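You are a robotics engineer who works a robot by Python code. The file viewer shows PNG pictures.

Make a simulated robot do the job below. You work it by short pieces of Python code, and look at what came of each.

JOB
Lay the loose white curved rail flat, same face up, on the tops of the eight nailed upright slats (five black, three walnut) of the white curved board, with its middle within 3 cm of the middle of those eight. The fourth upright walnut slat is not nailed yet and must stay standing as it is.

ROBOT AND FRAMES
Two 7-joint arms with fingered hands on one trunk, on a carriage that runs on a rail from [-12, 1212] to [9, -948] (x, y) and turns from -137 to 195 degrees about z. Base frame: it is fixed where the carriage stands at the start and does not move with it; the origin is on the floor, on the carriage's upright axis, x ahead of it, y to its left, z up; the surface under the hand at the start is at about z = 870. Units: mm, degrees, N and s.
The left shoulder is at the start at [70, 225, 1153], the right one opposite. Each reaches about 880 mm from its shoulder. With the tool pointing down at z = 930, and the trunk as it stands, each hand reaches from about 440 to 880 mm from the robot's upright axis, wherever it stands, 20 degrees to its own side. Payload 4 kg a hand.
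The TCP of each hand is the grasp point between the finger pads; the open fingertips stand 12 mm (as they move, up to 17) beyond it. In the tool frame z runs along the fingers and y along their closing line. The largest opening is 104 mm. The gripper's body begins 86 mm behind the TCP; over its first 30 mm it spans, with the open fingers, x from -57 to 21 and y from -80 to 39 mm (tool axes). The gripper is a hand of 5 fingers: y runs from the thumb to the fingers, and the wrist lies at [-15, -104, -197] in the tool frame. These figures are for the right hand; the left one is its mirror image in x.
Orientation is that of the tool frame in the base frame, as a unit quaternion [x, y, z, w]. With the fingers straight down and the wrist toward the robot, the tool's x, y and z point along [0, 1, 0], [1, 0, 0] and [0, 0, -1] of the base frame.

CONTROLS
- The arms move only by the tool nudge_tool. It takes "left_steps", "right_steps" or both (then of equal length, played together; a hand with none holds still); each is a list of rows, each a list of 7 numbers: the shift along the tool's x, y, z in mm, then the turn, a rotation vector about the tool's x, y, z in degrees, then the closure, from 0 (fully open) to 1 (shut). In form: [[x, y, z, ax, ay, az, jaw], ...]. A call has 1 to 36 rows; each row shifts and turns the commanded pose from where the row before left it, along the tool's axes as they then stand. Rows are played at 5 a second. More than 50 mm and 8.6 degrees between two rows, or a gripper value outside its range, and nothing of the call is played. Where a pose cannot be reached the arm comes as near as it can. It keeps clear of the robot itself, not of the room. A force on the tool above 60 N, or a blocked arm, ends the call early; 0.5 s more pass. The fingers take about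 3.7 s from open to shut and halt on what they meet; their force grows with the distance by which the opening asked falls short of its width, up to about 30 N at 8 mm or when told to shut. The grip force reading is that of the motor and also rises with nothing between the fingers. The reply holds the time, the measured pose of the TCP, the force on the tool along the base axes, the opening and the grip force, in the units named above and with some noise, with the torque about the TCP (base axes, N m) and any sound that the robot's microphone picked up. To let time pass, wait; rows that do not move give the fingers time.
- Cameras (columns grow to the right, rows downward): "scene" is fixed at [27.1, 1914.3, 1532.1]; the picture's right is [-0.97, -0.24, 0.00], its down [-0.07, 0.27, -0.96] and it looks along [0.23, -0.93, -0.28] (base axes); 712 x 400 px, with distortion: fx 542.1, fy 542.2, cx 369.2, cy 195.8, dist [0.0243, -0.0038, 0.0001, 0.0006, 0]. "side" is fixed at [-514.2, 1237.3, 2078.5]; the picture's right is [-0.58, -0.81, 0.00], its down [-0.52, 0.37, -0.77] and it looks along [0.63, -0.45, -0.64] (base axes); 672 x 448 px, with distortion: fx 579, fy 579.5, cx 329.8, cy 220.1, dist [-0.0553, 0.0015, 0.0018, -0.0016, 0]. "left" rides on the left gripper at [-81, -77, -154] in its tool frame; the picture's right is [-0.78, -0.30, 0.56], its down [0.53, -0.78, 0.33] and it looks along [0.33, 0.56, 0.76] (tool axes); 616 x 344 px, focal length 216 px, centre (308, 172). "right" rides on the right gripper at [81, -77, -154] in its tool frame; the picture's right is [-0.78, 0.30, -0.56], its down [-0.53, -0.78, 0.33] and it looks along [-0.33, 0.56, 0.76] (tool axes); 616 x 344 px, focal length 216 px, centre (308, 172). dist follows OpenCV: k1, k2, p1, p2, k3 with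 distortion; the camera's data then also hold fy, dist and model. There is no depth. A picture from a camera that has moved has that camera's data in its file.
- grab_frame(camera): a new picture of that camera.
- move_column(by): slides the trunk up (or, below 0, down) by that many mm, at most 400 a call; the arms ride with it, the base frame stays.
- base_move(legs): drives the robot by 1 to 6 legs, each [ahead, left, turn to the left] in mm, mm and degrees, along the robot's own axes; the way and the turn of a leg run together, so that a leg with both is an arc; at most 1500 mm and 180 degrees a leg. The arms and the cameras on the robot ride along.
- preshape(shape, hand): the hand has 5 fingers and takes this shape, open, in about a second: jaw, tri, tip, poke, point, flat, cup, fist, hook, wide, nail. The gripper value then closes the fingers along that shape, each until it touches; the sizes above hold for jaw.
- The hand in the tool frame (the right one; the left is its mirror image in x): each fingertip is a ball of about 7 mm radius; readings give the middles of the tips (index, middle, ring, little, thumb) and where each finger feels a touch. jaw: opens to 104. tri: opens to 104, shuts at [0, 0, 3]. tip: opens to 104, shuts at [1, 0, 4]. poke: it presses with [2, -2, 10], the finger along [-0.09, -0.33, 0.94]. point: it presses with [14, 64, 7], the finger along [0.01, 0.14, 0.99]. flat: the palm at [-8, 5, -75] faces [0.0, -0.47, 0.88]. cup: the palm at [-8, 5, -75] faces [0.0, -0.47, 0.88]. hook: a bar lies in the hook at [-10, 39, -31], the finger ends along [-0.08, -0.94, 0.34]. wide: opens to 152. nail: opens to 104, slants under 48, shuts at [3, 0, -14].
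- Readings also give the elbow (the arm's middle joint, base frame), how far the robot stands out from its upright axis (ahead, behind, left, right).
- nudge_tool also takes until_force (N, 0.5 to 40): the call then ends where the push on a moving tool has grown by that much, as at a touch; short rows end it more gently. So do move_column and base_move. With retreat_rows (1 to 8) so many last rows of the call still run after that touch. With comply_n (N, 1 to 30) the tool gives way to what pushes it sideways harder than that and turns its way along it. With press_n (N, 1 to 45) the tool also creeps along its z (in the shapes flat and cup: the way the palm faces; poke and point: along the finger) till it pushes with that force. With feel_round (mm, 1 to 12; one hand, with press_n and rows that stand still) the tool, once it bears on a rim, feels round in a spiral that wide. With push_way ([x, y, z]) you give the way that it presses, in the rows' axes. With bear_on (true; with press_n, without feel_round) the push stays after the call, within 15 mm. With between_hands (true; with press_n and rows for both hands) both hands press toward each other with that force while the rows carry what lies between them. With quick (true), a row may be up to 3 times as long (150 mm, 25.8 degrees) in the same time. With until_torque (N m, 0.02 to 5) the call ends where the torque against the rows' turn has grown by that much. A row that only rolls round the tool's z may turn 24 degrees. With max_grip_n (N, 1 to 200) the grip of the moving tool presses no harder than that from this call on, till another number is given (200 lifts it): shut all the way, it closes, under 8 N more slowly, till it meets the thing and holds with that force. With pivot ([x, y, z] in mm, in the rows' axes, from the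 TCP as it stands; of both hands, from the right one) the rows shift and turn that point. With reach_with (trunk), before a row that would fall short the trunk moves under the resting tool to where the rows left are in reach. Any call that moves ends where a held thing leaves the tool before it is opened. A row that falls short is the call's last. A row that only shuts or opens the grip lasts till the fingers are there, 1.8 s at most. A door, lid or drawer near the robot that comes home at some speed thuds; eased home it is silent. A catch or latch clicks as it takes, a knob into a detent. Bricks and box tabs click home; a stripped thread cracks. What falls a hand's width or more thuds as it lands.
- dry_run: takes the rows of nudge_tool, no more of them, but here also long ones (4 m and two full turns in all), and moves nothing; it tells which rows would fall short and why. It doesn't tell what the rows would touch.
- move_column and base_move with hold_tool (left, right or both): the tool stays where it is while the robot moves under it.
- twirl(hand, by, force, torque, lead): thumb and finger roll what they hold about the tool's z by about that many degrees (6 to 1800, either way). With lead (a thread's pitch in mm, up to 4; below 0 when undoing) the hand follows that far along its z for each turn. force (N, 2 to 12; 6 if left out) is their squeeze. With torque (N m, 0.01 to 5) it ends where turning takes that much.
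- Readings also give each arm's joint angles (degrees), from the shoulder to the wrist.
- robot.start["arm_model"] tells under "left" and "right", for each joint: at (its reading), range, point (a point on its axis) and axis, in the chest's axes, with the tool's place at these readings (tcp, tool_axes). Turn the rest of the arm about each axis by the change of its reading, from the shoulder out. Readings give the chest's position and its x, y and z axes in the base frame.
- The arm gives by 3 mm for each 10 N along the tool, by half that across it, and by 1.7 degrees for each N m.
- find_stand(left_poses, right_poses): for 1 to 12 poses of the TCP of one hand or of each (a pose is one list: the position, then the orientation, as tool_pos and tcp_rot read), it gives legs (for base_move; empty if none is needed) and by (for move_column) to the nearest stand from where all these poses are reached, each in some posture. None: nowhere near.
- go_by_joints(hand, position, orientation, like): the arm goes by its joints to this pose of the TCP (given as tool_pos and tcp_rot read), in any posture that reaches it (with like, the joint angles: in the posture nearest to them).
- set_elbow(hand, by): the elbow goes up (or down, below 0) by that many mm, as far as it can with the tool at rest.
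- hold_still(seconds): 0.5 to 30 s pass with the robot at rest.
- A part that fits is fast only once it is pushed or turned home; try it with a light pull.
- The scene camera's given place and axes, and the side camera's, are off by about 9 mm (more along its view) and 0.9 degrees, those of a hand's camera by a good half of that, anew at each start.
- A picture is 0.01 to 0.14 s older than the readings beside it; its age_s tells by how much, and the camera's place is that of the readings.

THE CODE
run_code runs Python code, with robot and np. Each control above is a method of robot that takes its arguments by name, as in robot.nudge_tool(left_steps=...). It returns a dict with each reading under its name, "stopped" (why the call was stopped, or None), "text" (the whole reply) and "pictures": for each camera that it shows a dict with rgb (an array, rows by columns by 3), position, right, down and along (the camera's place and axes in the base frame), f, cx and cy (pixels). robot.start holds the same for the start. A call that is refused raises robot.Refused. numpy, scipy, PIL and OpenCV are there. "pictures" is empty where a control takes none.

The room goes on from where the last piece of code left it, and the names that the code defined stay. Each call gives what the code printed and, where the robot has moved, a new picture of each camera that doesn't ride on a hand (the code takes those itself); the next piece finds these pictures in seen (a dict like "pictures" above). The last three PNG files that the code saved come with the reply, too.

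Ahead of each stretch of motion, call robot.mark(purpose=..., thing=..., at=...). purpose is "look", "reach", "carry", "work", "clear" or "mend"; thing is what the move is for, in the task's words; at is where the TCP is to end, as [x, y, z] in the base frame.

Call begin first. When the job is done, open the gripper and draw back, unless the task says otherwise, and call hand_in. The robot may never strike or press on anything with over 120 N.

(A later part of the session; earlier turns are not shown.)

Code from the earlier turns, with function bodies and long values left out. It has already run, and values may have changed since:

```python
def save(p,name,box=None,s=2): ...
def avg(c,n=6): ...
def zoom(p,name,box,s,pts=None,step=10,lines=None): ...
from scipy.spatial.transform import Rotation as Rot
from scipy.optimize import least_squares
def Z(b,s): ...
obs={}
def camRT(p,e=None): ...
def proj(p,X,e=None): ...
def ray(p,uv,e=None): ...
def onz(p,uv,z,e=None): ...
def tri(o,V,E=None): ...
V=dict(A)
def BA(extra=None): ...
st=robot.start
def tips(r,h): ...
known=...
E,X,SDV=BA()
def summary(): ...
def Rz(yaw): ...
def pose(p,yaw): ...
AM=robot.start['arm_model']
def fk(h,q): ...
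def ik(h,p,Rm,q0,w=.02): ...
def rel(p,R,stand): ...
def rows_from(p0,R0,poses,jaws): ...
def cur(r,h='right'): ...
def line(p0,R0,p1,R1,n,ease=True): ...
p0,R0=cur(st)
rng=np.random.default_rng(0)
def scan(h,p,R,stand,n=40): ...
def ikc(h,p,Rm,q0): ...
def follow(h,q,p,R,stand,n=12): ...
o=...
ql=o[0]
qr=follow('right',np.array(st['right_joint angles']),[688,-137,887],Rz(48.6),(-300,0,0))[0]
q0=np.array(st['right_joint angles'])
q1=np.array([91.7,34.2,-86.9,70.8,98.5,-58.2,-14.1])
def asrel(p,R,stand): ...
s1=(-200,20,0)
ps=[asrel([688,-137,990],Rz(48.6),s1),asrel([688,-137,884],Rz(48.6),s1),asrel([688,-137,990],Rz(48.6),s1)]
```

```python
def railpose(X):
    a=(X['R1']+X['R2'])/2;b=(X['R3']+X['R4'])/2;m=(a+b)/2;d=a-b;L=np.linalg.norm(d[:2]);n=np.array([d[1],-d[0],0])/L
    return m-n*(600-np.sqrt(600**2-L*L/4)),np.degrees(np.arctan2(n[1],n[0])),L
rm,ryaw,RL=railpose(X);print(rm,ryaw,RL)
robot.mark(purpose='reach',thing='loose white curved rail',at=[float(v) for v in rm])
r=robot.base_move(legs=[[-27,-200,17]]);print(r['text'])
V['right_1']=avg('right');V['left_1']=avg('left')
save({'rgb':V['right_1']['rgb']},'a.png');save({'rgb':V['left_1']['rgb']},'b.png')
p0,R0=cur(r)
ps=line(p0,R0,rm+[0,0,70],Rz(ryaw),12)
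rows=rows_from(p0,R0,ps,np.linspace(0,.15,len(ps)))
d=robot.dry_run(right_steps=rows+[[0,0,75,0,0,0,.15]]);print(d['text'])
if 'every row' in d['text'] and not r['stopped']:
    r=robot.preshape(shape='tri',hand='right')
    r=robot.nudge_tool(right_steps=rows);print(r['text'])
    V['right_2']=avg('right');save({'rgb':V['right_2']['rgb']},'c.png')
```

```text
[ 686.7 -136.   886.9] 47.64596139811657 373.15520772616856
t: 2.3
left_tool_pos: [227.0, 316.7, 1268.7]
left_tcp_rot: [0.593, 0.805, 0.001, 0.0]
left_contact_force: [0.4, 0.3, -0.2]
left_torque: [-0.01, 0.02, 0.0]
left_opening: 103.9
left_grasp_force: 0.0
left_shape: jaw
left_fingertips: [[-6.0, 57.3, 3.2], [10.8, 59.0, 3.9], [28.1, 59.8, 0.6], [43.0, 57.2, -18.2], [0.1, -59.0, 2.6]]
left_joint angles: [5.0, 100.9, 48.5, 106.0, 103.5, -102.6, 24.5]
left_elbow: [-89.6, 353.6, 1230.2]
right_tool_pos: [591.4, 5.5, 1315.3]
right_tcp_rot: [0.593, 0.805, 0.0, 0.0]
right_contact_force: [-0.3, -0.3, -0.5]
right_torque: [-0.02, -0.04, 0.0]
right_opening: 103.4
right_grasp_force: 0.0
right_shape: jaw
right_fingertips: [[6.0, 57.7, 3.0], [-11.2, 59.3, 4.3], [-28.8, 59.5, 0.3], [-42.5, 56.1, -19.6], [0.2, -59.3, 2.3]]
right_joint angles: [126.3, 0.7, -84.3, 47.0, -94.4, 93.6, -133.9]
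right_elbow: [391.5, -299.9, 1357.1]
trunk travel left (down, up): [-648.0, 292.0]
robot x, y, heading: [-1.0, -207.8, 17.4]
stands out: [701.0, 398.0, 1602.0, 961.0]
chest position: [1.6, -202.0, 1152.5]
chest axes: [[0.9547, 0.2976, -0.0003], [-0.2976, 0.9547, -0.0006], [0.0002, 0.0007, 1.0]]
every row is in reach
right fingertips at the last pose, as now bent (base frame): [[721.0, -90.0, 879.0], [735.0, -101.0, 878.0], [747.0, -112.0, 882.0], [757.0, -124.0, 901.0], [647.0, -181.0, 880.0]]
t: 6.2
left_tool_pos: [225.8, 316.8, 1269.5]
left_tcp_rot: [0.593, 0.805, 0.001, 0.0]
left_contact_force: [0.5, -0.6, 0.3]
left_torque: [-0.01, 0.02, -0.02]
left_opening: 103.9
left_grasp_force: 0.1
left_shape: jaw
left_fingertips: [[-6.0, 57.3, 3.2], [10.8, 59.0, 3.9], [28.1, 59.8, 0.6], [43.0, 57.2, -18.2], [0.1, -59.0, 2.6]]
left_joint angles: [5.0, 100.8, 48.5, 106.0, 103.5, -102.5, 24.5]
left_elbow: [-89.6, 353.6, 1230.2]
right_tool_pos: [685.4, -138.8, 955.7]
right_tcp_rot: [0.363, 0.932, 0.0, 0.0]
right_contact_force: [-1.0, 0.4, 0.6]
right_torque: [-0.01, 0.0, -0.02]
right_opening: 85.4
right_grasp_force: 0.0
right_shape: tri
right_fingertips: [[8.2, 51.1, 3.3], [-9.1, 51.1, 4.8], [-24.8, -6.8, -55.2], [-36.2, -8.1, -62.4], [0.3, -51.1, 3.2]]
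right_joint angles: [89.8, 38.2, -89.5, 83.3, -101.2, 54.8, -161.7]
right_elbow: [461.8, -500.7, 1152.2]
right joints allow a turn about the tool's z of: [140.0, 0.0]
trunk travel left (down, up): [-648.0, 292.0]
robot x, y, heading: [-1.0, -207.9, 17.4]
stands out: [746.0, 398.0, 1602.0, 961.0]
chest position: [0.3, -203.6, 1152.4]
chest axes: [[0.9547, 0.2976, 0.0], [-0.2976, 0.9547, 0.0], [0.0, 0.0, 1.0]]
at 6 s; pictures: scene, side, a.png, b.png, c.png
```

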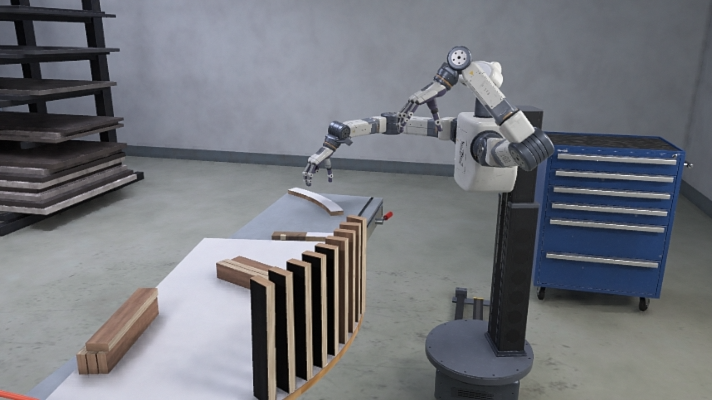

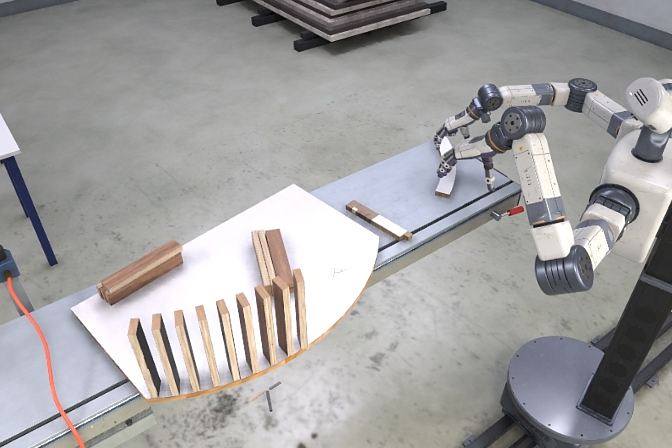

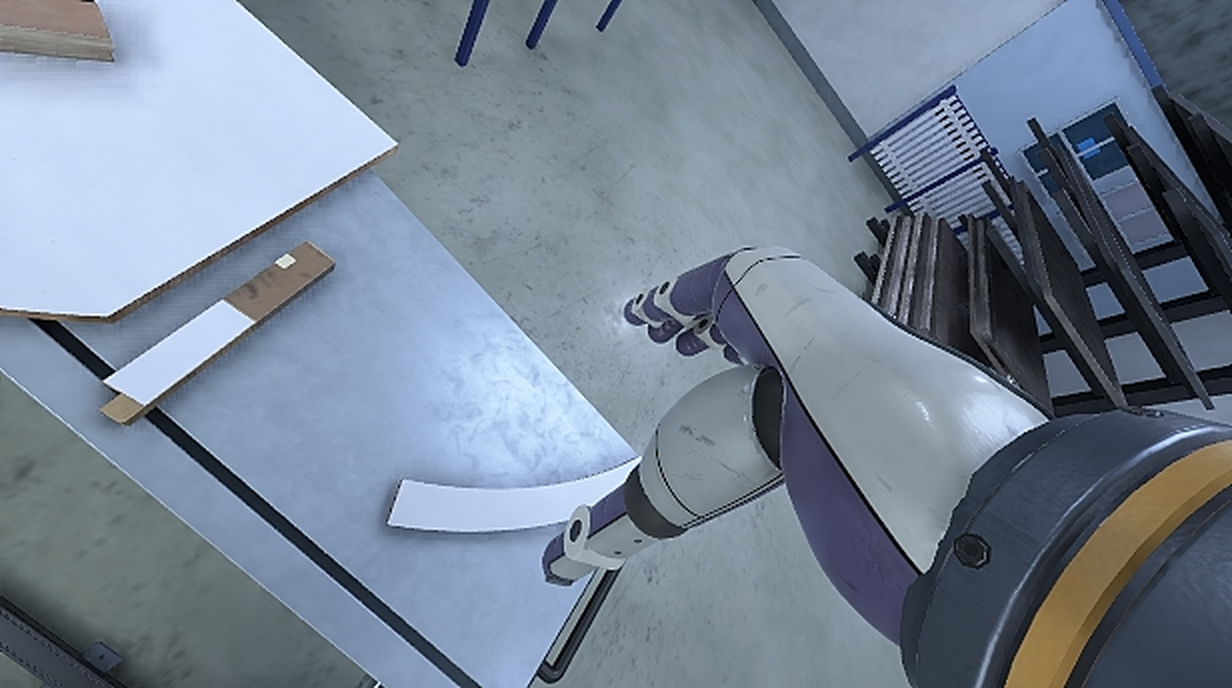

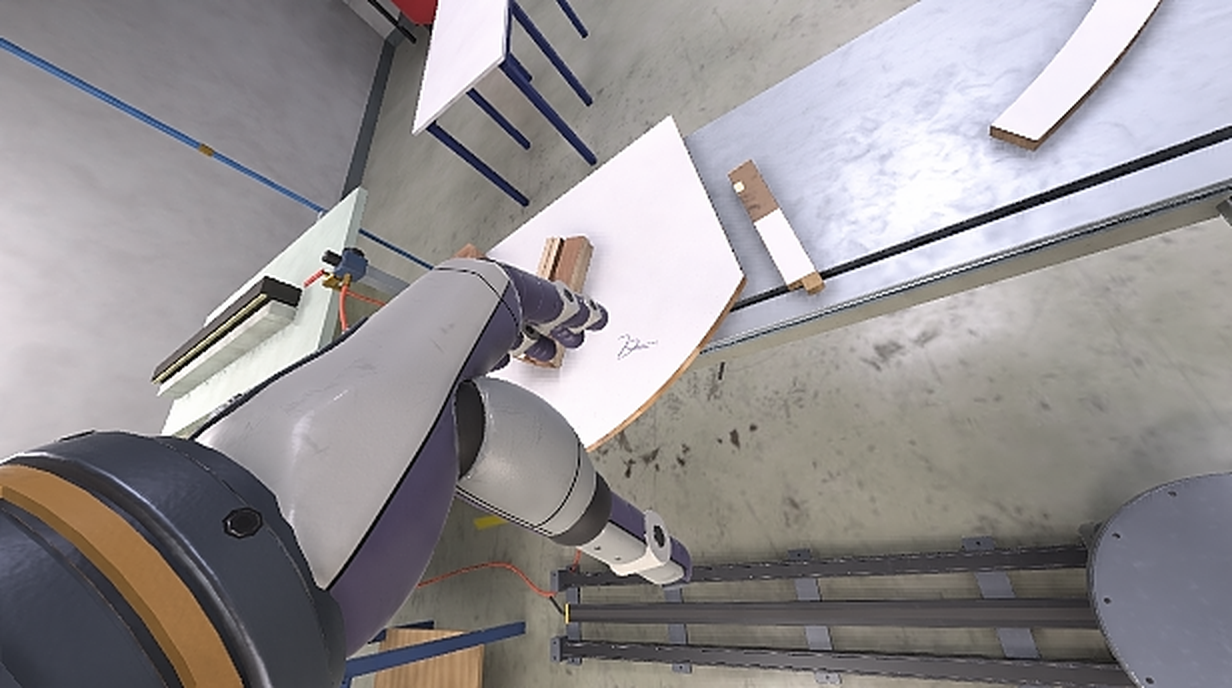

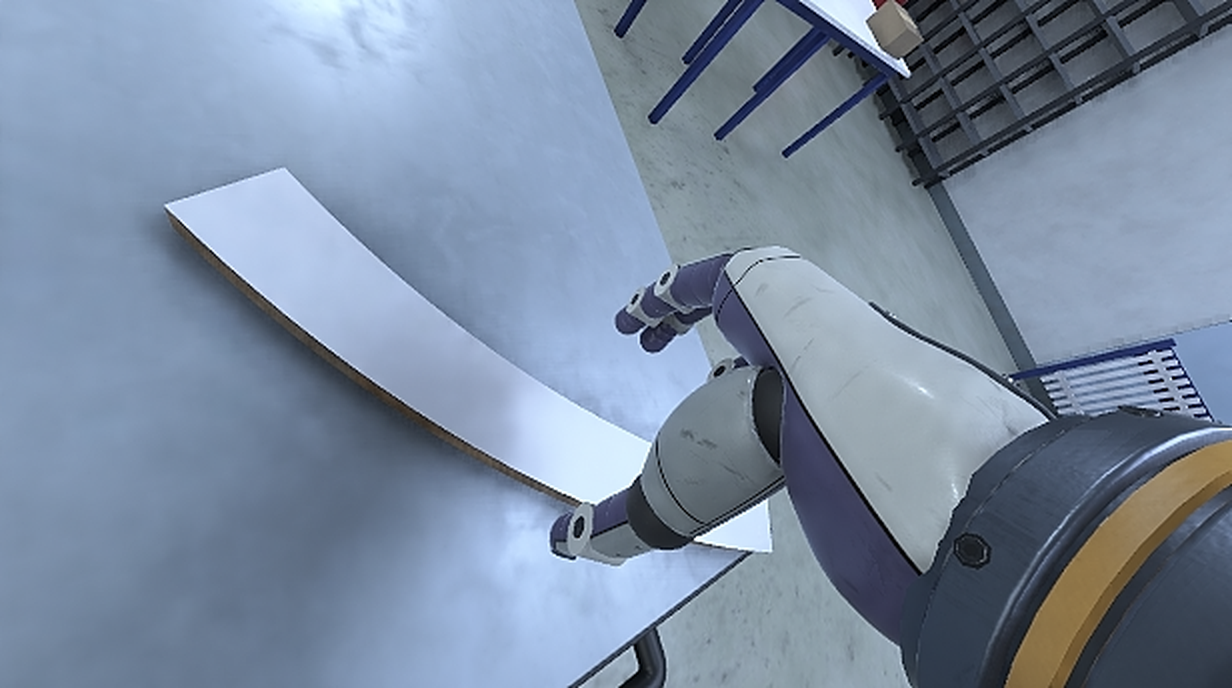

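```python
h2=Z((0,0),2)
print(proj(V['right_2'],[X[n] for n in ['R1','R2','R4']],E['right'])*2+1)
zoom(V['right_2'],'a.png',(70,70,170,130),10,pts=proj(V['right_2'],[X[n] for n in ['R1','R2','R2b']],E['right']))
zoom(V['right_2'],'b.png',(290,140,410,290),7,pts=proj(V['right_2'],np.r_[[X['R4']],tips(r,'right')[:2]],E['right']))
```

```text
[[284.9 166.1]
 [166.  204.8]
 [772.4 550.6]]
at 6 s; pictures: a.png, b.png
```

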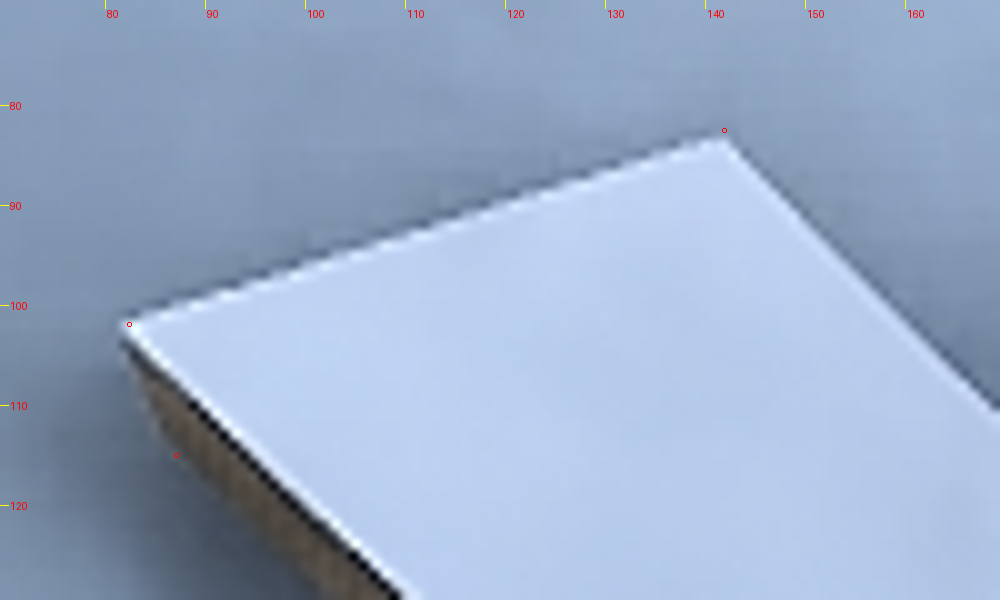

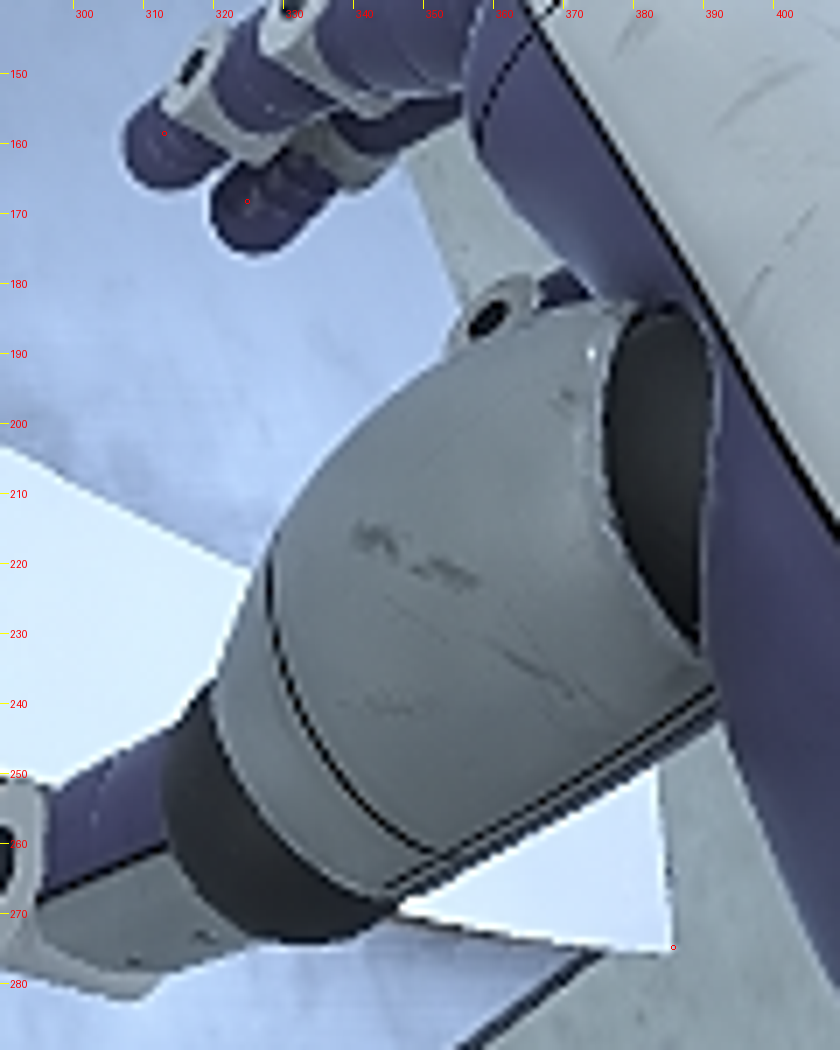

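```python
za=Z((70,70),10);zb=Z((290,140),7)
obs['R1']['right_2']=za(724,134);obs['R2']['right_2']=za(117,325);obs['R4']['right_2']=zb(674,954)
Tt=tips(r,'right');known+=[('right_2',Tt[0],zb(166,143)),('right_2',Tt[1],zb(254,209))]
E,X,SDV=BA();S=summary();rm,ryaw,RL=railpose(X);print(rm,ryaw,RL,E['right'])
def brief(r):
    print({k:r[k] for k in r if k in('stopped','t','robot x, y, heading','chest position') or (k.startswith('right')) or 'sound' in k})
p0,R0=cur(r)
g=np.r_[rm[:2],X['R1b'][2]+14.5]
robot.mark(purpose='reach',thing='loose white curved rail',at=[float(v) for v in g])
ps=line(p0,R0,g+[0,0,10],Rz(ryaw),4)+[(g+[0,0,3],Rz(ryaw)),(g,Rz(ryaw))]
r=robot.nudge_tool(right_steps=rows_from(p0,R0,ps,[.18,.22,.26,.3,.33,.36]));brief(r)
if not r['stopped'] and np.linalg.norm(r['right_contact_force'])<4:
    r=robot.nudge_tool(right_steps=[[0,0,0,0,0,0,1.0],[0,0,0,0,0,0,1.0]],max_grip_n=25);print(r['text'])
V['right_3']=avg('right');save({'rgb':V['right_3']['rgb']},'c.png')
```

```text
rms 0.45217482569847206 max 2.8744233073468792
R1 [590.4  24.1 887. ] [0.9 0.8 0.9]
R2 [546.8  -1.  887.1] [0.9 0.8 0.9]
R3 [ 854.1 -216.7  887.1] [1.5 1.9 1.1]
R4 [ 834.2 -263.4  887. ] [1.1 1.1 1.1]
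R1b [591.   23.5 868.7] [1.5 1.6 1.7]
B1 [911.5 397.1 886.9] [1.8 1.2 1.4]
[[ 387.2 1121.3 1126.1]
 [ 372.  1076.  1126.1]
 [ 353.2 1031.9 1126.2]
 [ 338.4  986.8 1126.2]
 [ 327.3  940.1 1126.1]
 [ 319.5  893.6 1126.2]
 [ 315.2  846.4 1126.2]
 [ 315.5  798.5 1126.3]
 [ 311.6  752.3 1126. ]]
circle [1031.7  801.6  717.3] [ 2.2 -2.8 -0.8  0.4  0.6  0.9  0.6 -1.1]
circle [916.2 820.4 601.3] [-0.1  0.1  0.1 -0.3 -0.   0.3 -0.1]
[ 686.3 -136.2  887. ] 47.597761114714736 373.1637397749147 [-0.3  4.6 -1.9 -0.   0.1  0.1]
{'stopped': None, 't': 7.8, 'right_tool_pos': [691.0, -133.9, 898.7], 'right_tcp_rot': [0.361, 0.932, 0.017, 0.01], 'right_contact_force': [2.6, -2.5, 16.8], 'right_torque': [0.48, -0.55, -0.12], 'right_opening': 69.9, 'right_grasp_force': 0.1, 'right_shape': 'tri', 'right_fingertips': [[7.6, 41.6, 4.0], [-8.6, 40.3, 3.4], [-24.8, -6.8, -55.2], [-36.2, -8.1, -62.4], [-0.2, -41.2, 3.8]], 'right_touch': [[12.8, 44.1, 11.6], [-10.0, 40.1, 10.9], None, None, None], 'right_joint angles': [84.6, 37.4, -92.5, 81.7, -105.9, 46.2, -160.4], 'right_elbow': [459.5, -496.6, 1122.4], "right joints allow a turn about the tool's z of": [140.0, 0.0], 'robot x, y, heading': [-1.0, -208.0, 17.4], 'chest position': [-0.8, -204.3, 1152.1]}
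at 8 s; pictures: scene, side, c.png
```

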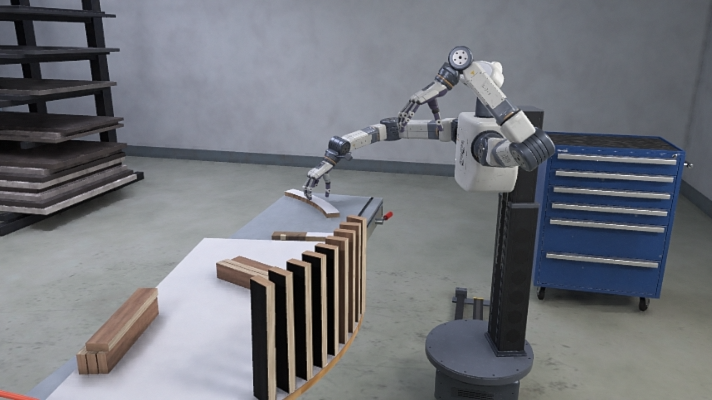

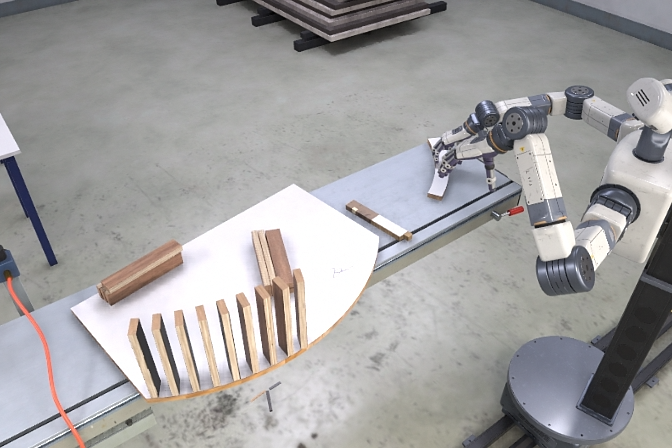

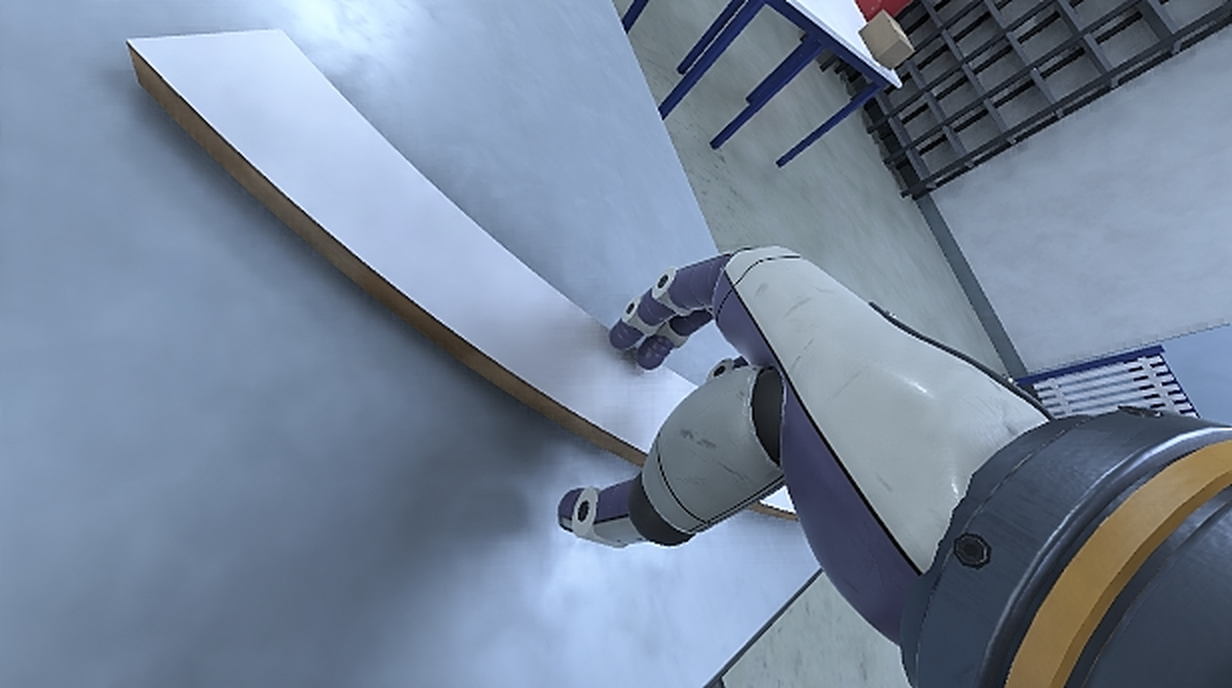

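```python
W=onz(V['right_3'],[h2(283,29),h2(126,39)],887,E['right']);print(W)
pi=onz(V['right_3'],[h2(*p) for p in [(283,29),(400,154),(500,243),(600,320),(695,384)]],887,E['right']);print(pi)
def railmodel(m,yaw,z=0,n=25):
    a=np.radians(yaw)+np.pi+np.linspace(-1,1,n)*.3165; c=np.array(m)+600*np.array([np.cos(np.radians(yaw)),np.sin(np.radians(yaw)),0])
    u=np.c_[np.cos(a),np.sin(a),0*a]
    return np.r_[c+575*u,(c+625*u)[::-1],[c+575*u[0]]]+[0,0,z]
po=onz(V['right_3'],[h2(*p) for p in [(126,39),(300,213),(450,328),(643,452)]],887,E['right'])
def rr(x):
    M=railmodel([x[0],x[1],887],x[2]); c=x[:2]+600*np.array([np.cos(np.radians(x[2])),np.sin(np.radians(x[2]))])
    return np.r_[(M[0]-W[0])[:2],(M[-2]-W[1])[:2],np.linalg.norm(pi[:,:2]-c,axis=1)-575,np.linalg.norm(po[:,:2]-c,axis=1)-625]
s=least_squares(rr,[rm[0],rm[1],ryaw]);print(s.x,s.fun)
rm2=np.r_[s.x[:2],887];ryaw2=s.x[2]
M=railmodel(rm2,ryaw2);M0=railmodel(rm,ryaw)
zoom(V['right_3'],'a.png',(40,0,440,300),3,lines=[proj(V['right_3'],M,E['right'])],step=20)
sc=avg('scene');sd=avg('side')
zoom(sc,'b.png',(270,160,400,230),8,lines=[proj(sc,M,E['scene'])])
zoom(sd,'c.png',(400,110,530,220),7,lines=[proj(sd,M,E['side'])])
print(r['text'])
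```

```text
[[597.8  55.9 887. ]
 [553.1  31.2 887. ]]
[[ 597.8   55.9  887. ]
 [ 631.4    1.2  887. ]
 [ 666.   -41.4  887. ]
 [ 708.6  -84.4  887. ]
 [ 759.8 -128.5  887. ]]
[ 692.1 -105.3   47.2] [-0.7 -0.3  0.3  0.1 -0.8  0.1 -0.7 -1.5 -0.2  0.3  2.   0.2  1.1]
t: 7.8
left_tool_pos: [223.2, 314.3, 1271.4]
left_tcp_rot: [0.593, 0.805, 0.002, 0.0]
left_contact_force: [-1.4, 1.1, -0.2]
left_torque: [0.0, -0.01, 0.01]
left_opening: 103.9
left_grasp_force: 0.1
left_shape: jaw
left_fingertips: [[-6.0, 57.3, 3.2], [10.8, 59.0, 3.9], [28.1, 59.8, 0.6], [43.0, 57.2, -18.2], [0.1, -59.0, 2.6]]
left_joint angles: [5.0, 100.8, 48.5, 106.1, 103.5, -102.5, 24.5]
left_elbow: [-89.6, 353.6, 1230.2]
right_tool_pos: [691.0, -133.9, 898.7]
right_tcp_rot: [0.361, 0.932, 0.017, 0.01]
right_contact_force: [2.6, -2.5, 16.8]
right_torque: [0.48, -0.55, -0.12]
right_opening: 69.9
right_grasp_force: 0.1
right_shape: tri
right_fingertips: [[7.6, 41.6, 4.0], [-8.6, 40.3, 3.4], [-24.8, -6.8, -55.2], [-36.2, -8.1, -62.4], [-0.2, -41.2, 3.8]]
right_touch: [[12.8, 44.1, 11.6], [-10.0, 40.1, 10.9], -, -, -]
right_joint angles: [84.6, 37.4, -92.5, 81.7, -105.9, 46.2, -160.4]
right_elbow: [459.5, -496.6, 1122.4]
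right joints allow a turn about the tool's z of: [140.0, 0.0]
trunk travel left (down, up): [-648.0, 292.0]
robot x, y, heading: [-1.0, -208.0, 17.4]
stands out: [747.0, 398.0, 1602.0, 961.0]
chest position: [-0.8, -204.3, 1152.1]
chest axes: [[0.9547, 0.2975, 0.0023], [-0.2975, 0.9547, 0.0001], [-0.0022, -0.0008, 1.0]]
at 8 s; pictures: a.png, b.png, c.png
```

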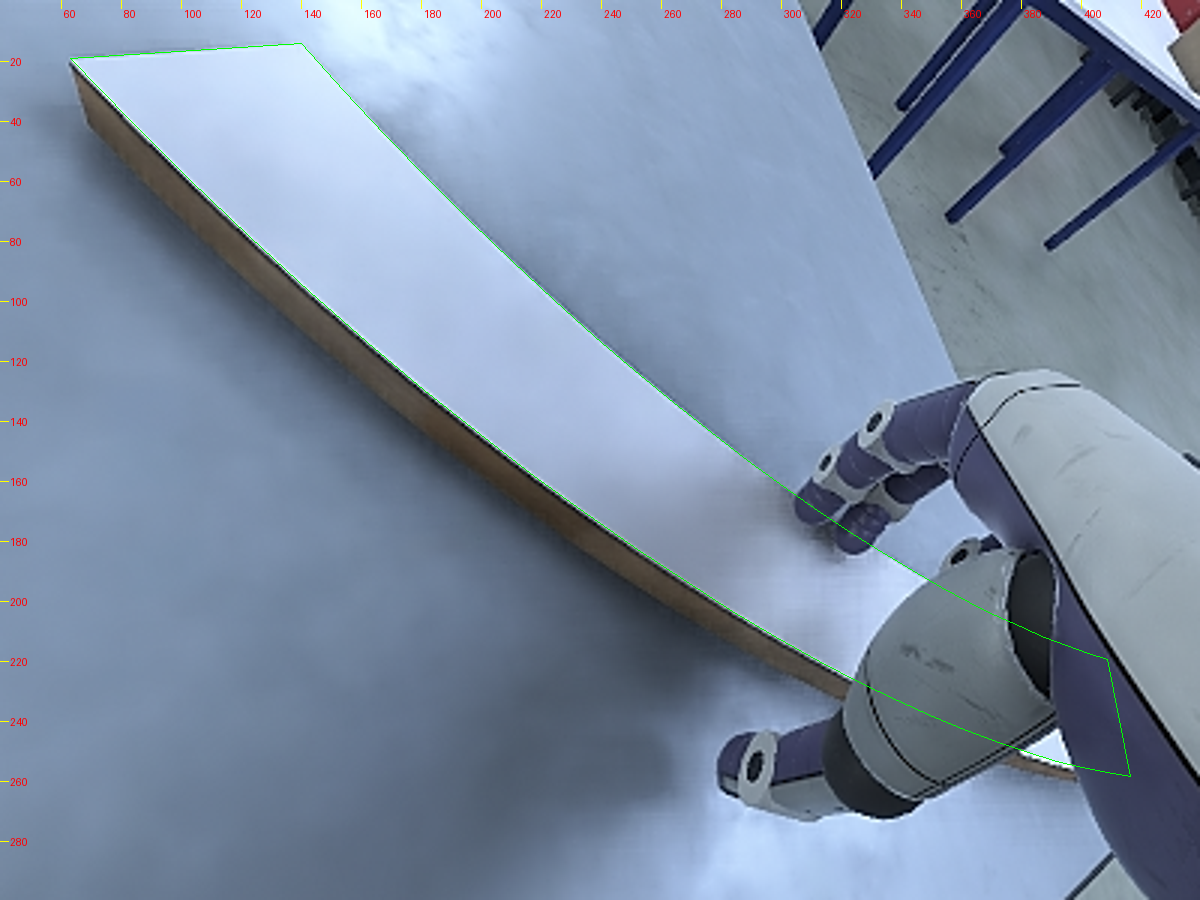

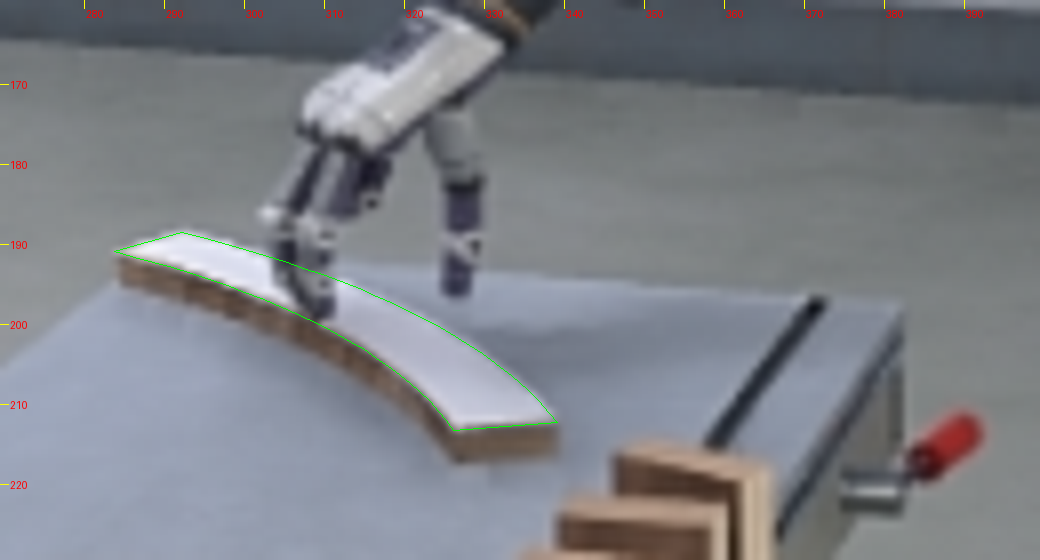

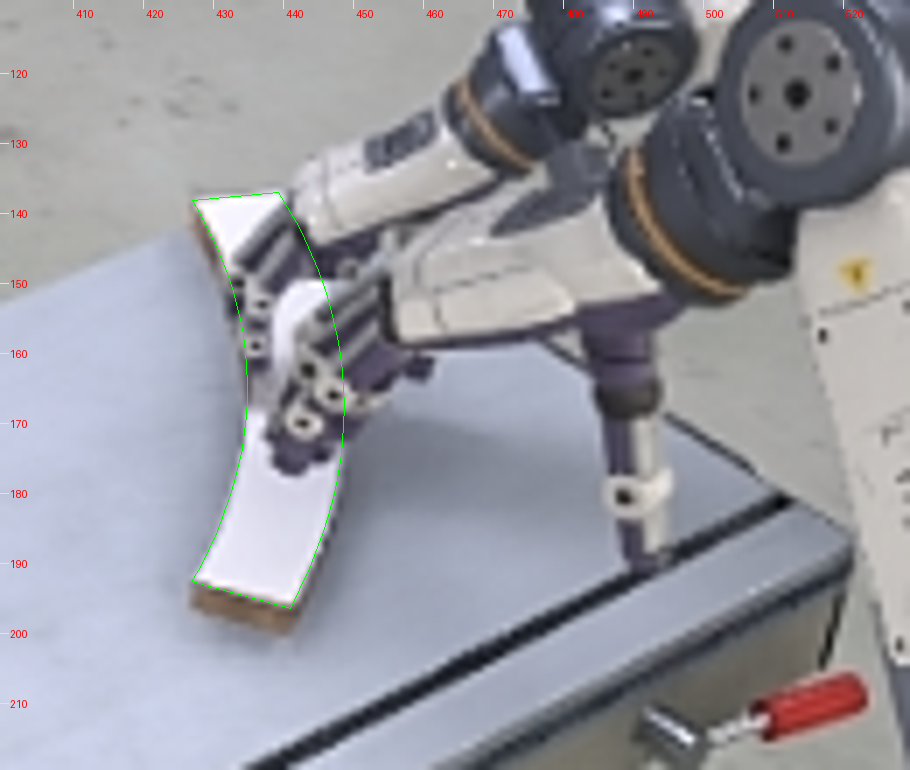

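```python
g2=np.r_[rm2[:2],g[2]]
robot.mark(purpose='mend',thing='loose white curved rail',at=[float(v) for v in g2+[0,0,26]])
ps=[(g+[0,0,14],Rz(ryaw)),(g+[0,2,26],Rz(ryaw)),((g+g2)/2+[0,1,29],Rz((ryaw+ryaw2)/2)),(g2+[0,0,26],Rz(ryaw2))]
r=robot.nudge_tool(right_steps=rows_from(g,Rz(ryaw),ps,[.36,.36,.3,.27]));brief(r)
V['right_4']=avg('right')
zoom(V['right_4'],'a.png',(40,0,440,300),3,lines=[proj(V['right_4'],M,E['right'])],step=20)
```

```text
{'stopped': None, 't': 9.2, 'right_tool_pos': [695.2, -103.0, 909.1], 'right_tcp_rot': [0.362, 0.932, 0.0, 0.001], 'right_contact_force': [0.0, 0.0, 0.8], 'right_torque': [0.02, 0.02, 0.01], 'right_opening': 77.6, 'right_grasp_force': 0.0, 'right_shape': 'tri', 'right_fingertips': [[7.7, 45.3, 4.4], [-8.8, 44.1, 4.5], [-24.8, -6.8, -55.2], [-36.2, -8.1, -62.4], [0.2, -46.2, 2.5]], 'right_joint angles': [86.2, 31.9, -92.0, 76.7, -104.0, 49.8, -160.5], 'right_elbow': [469.4, -461.9, 1131.2], "right joints allow a turn about the tool's z of": [120.0, 0.0], 'robot x, y, heading': [-1.0, -207.9, 17.4], 'chest position': [1.7, -202.4, 1152.7]}
at 9 s; pictures: scene, side, a.png
```

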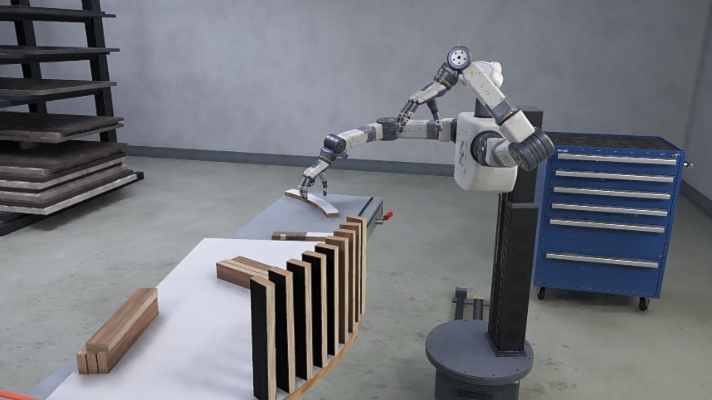

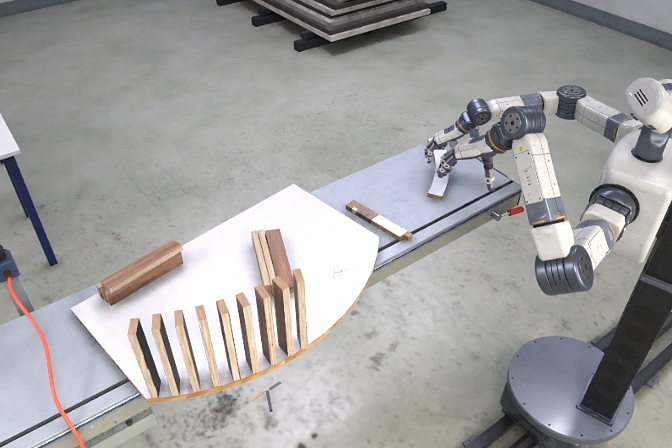

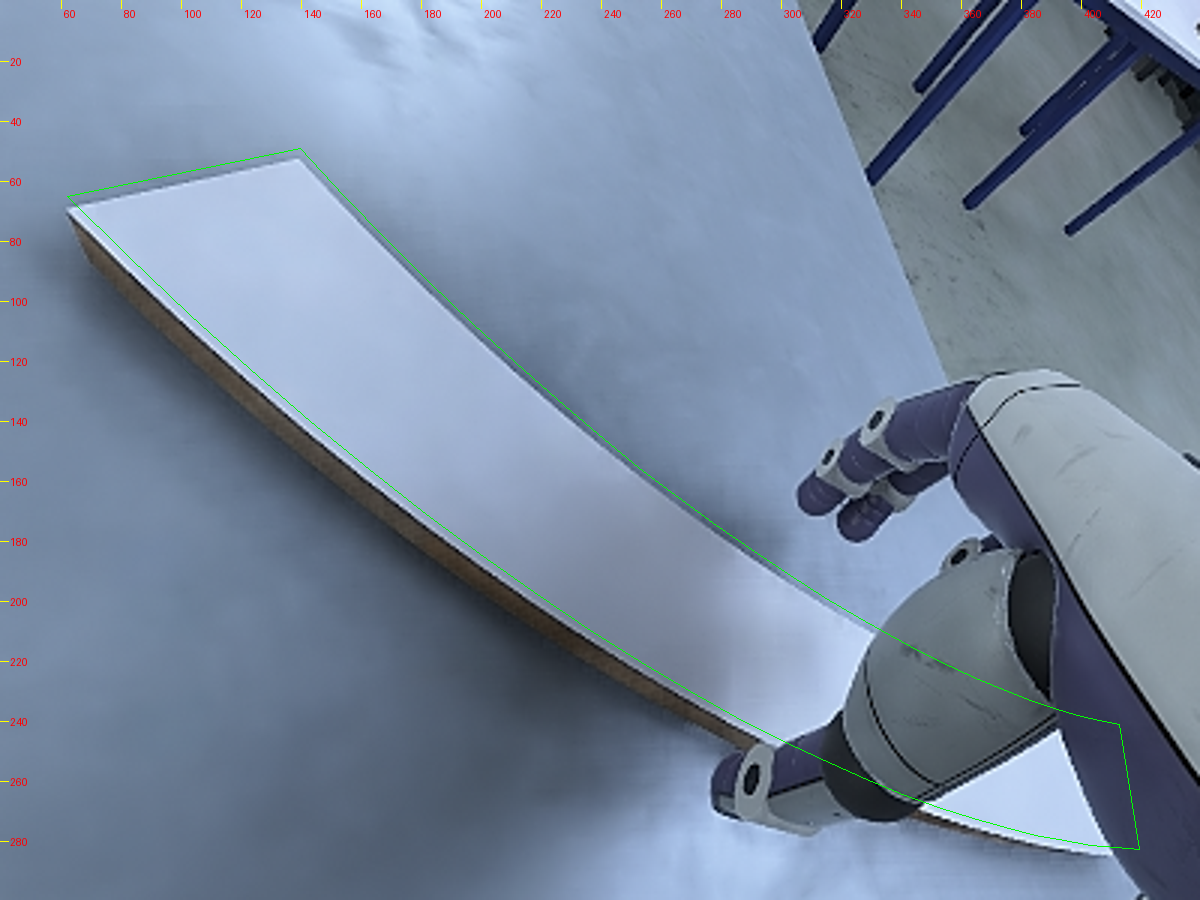

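```python
z3=Z((40,0),3)
def fitrail(view,inn,out,z,x0):
    pi=onz(view,inn,z,E['right']);po=onz(view,out,z,E['right'])
    def rr(x):
        M=railmodel([x[0],x[1],z],x[2]); c=x[:2]+600*np.array([np.cos(np.radians(x[2])),np.sin(np.radians(x[2]))])
        return np.r_[(M[0]-pi[0])[:2],(M[-2]-po[0])[:2],np.linalg.norm(pi[:,:2]-c,axis=1)-575,np.linalg.norm(po[:,:2]-c,axis=1)-625]
    s=least_squares(rr,x0);print(s.x,s.fun);return np.r_[s.x[:2],z],s.x[2]
rm2,ryaw2=fitrail(V['right_4'],[z3(*p) for p in [(299,157),(500,356),(700,524),(873,636)]],[z3(*p) for p in [(66,207),(300,421),(550,614),(755,740),(1000,832),(1110,855)]],887,[692,-105,47])
g2=np.r_[rm2[:2],883.0]
p0,R0=cur(r)
robot.mark(purpose='reach',thing='loose white curved rail',at=[float(v) for v in g2])
ps=[(g2+[0,0,17],Rz(ryaw2)),(g2+[0,0,7],Rz(ryaw2)),(g2,Rz(ryaw2))]
r=robot.nudge_tool(right_steps=rows_from(p0,R0,ps,[.27,.27,.32]),until_force=5);brief(r)
if not r['stopped'] and np.linalg.norm(r['right_contact_force'])<4:
    r=robot.nudge_tool(right_steps=[[0,0,0,0,0,0,1.0],[0,0,0,0,0,0,1.0]],max_grip_n=25);print(r['text'])
V['right_5']=avg('right');M=railmodel(rm2,ryaw2)
zoom(V['right_5'],'a.png',(40,0,440,300),3,lines=[proj(V['right_5'],M,E['right'])],step=20)
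```

```text
[ 691.5 -108.2   47.2] [ 0.1 -0.  -0.1  0.   0.1 -0.5  0.6  0.7 -0.1 -0.6 -0.1  0.9 -1.  -0.1]
{'stopped': None, 't': 10.8, 'right_tool_pos': [690.0, -107.8, 883.9], 'right_tcp_rot': [0.362, 0.932, 0.001, 0.001], 'right_contact_force': [-0.3, 0.2, -0.1], 'right_torque': [-0.01, -0.01, -0.02], 'right_opening': 69.7, 'right_grasp_force': 0.1, 'right_shape': 'tri', 'right_fingertips': [[8.3, 41.4, 3.9], [-8.9, 41.3, 4.5], [-24.8, -6.8, -55.2], [-37.4, -8.5, -61.8], [0.4, -42.9, 3.5]], 'right_joint angles': [84.0, 32.7, -92.9, 77.8, -106.3, 47.5, -159.2], 'right_elbow': [467.1, -467.7, 1120.3], "right joints allow a turn about the tool's z of": [130.0, 0.0], 'robot x, y, heading': [-1.0, -207.9, 17.4], 'chest position': [1.8, -202.3, 1152.7]}
t: 12.8
left_tool_pos: [227.0, 316.6, 1270.3]
left_tcp_rot: [0.593, 0.805, 0.0, 0.0]
left_contact_force: [-0.2, 0.1, 0.7]
left_mean force: [0.08, 0.09, 0.16]
left_torque: [-0.01, -0.03, -0.01]
left_opening: 103.9
left_grasp_force: 0.1
left_shape: jaw
left_fingertips: [[-6.0, 57.3, 3.2], [10.8, 59.0, 3.9], [28.1, 59.8, 0.6], [43.0, 57.2, -18.2], [0.1, -59.0, 2.6]]
left_joint angles: [5.0, 100.9, 48.5, 106.0, 103.6, -102.5, 24.5]
left_elbow: [-89.6, 353.6, 1230.2]
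right_tool_pos: [690.1, -107.9, 883.7]
right_tcp_rot: [0.363, 0.932, 0.001, 0.001]
right_contact_force: [0.1, 0.5, 0.7]
right_mean force: [0.22, -0.05, 0.04]
right_torque: [-0.05, -0.02, 0.01]
right_opening: 41.6
right_grasp_force: 24.6
right_shape: tri
right_fingertips: [[9.3, 28.9, 4.0], [-8.9, 29.1, 4.2], [-24.1, -6.7, -62.0], [-35.7, -8.1, -67.6], [0.6, -30.0, 2.4]]
right_touch: [[9.1, 25.1, 4.4], [-9.6, 25.5, 4.3], -, -, [-0.5, -25.5, 2.3]]
right_joint angles: [84.0, 32.7, -92.8, 77.7, -106.2, 47.5, -159.2]
right_elbow: [466.8, -468.8, 1119.3]
right joints allow a turn about the tool's z of: [130.0, 0.0]
trunk travel left (down, up): [-648.0, 292.0]
robot x, y, heading: [-1.0, -207.9, 17.4]
stands out: [750.0, 398.0, 1602.0, 961.0]
chest position: [2.0, -202.2, 1152.7]
chest axes: [[0.9547, 0.2976, -0.0001], [-0.2976, 0.9547, 0.0], [0.0001, 0.0001, 1.0]]
at 13 s; pictures: scene, side, a.png
```

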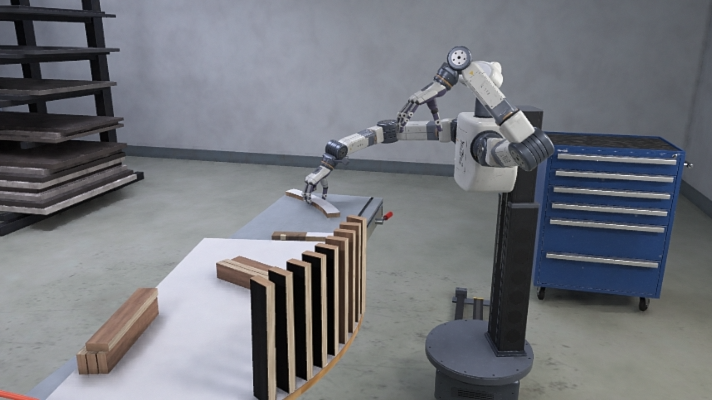

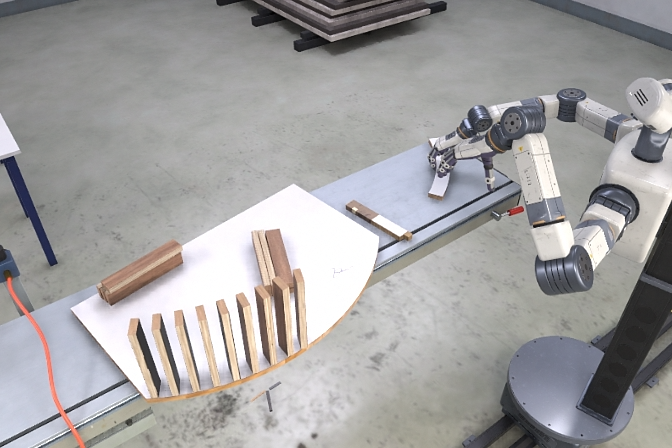

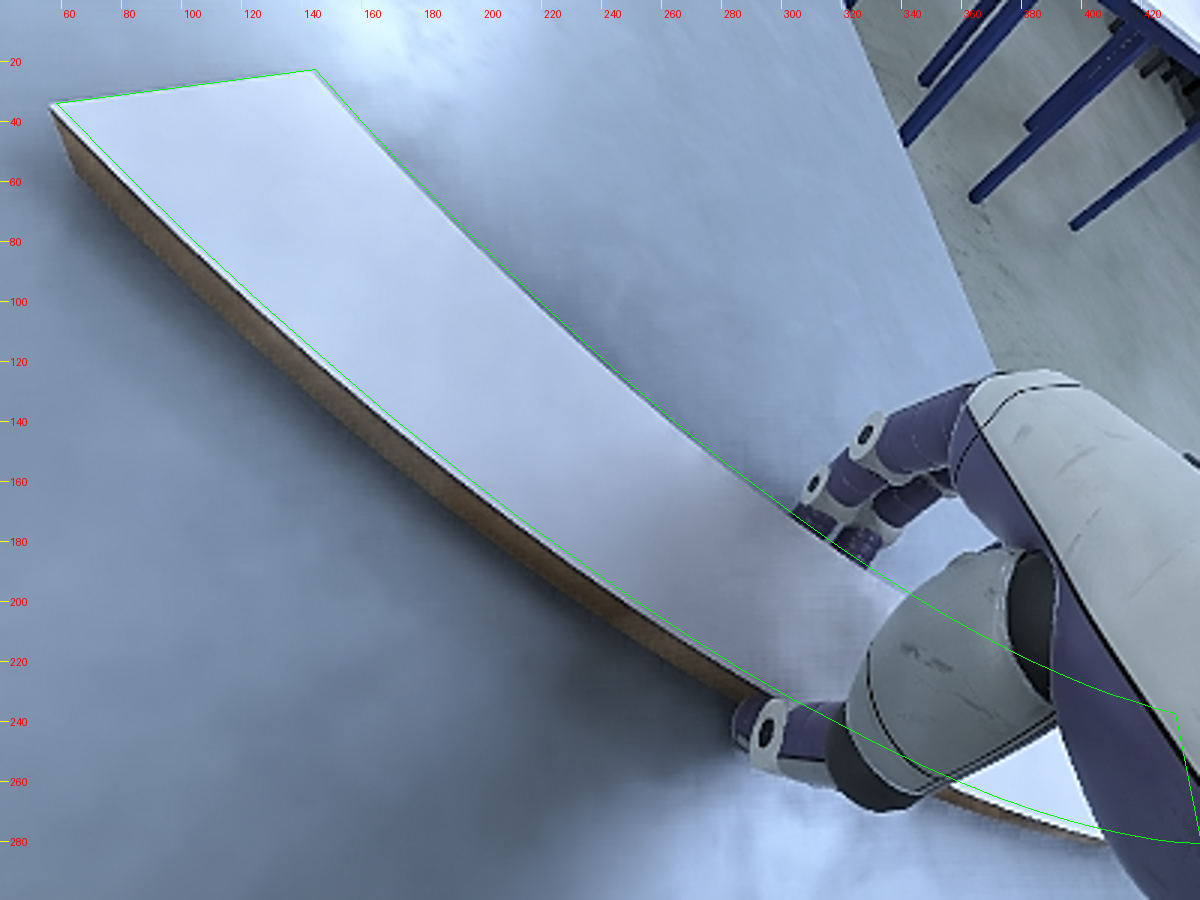

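```python
def fitc(S):
    s=least_squares(lambda c:np.linalg.norm(S[:8,:2]-c,axis=1)-600,[900,830],loss='soft_l1');return s.x
C0=fitc(S);ang=np.degrees(np.arctan2(C0[1]-S[:,1],C0[0]-S[:,0]));print(C0,ang,np.linalg.norm(S[:,:2]-C0,axis=1))
a9=[np.degrees(np.arctan2(C0[1]-X[f's8{j}'][1],C0[0]-X[f's8{j}'][0])) for j in range(4)];print('9th',np.array(a9))
a8=[np.degrees(np.arctan2(C0[1]-X[f's7{j}'][1],C0[0]-X[f's7{j}'][0])) for j in range(4)];print('8th',np.array(a8))
tyaw=ang[:8].mean()-np.degrees(4/600);print('end angle',tyaw+np.degrees(.3165),tyaw-np.degrees(.3165))
tg=np.r_[C0-600*np.array([np.cos(np.radians(tyaw)),np.sin(np.radians(tyaw))]),1126.2+15];print(tg,tyaw)
p0,R0=cur(r);qn=np.array(r['right_joint angles'])
for y,dz in [(750,0),(800,0),(850,0),(900,0),(800,100),(850,100)]:
    sh=np.array([-.0097*(y+202),y+202,dz])
    ps=[(p0+[0,0,50],R0),(tg-sh+[0,0,70],Rz(tyaw)),(tg-sh+[0,0,-5],Rz(tyaw)),(tg-sh+[0,0,120],Rz(tyaw))]
    print(y,dz,*follow('right',qn,tg,Rz(tyaw),(y,17.4,dz)),follow('right',qn,tg+[0,0,120],Rz(tyaw),(y,17.4,dz))[2],robot.dry_run(right_steps=rows_from(p0,R0,ps,[1]*len(ps)))['text'].split('\n')[0])
```

```text
[915.2 822.7] [-29.5 -25.  -20.4 -15.9 -11.3  -6.8  -2.3   2.3   6.7] [606.6 599.3 599.7 599.8 599.6 599.9 600.4 600.2 607.7]
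9th [6.8 8.3 6.5 5.1]
8th [1.5 3.1 3.1 1.6]
end angle 4.147606607531316 -32.120621824249795
[ 333.   967.7 1141.2] -13.98650760835924
750 0 [121.6  -6.5 -83.   95.9 -86.2 115.  -50.6] 0.0 0 [ 381.1  696.7 1330.8] 0 every row is in reach
800 0 [122.5   1.1 -82.3 106.3 -82.8 115.  -47.2] 0.0 0 [ 394.8  704.5 1338.1] 0 every row is in reach
850 0 [123.4   8.7 -81.3 115.7 -79.6 115.  -44.9] 0.0 0 [ 403.7  710.2 1342.3] 0 every row is in reach
900 0 [125.   16.7 -80.5 124.1 -76.3 114.5 -44.2] 0.0 1 [ 406.   711.8 1345.8] 0 every row is in reach
800 100 [108.4  -1.  -87.3 113.6 -94.2 115.  -38.4] 0.0 0 [ 425.8  727.  1361.2] 0 every row is in reach
850 100 [109.3   6.1 -86.8 123.4 -91.6 115.  -35.3] 0.0 0 [ 436.8  736.6 1366.4] 0 every row is in reach
at 13 s; pictures: scene, side
```

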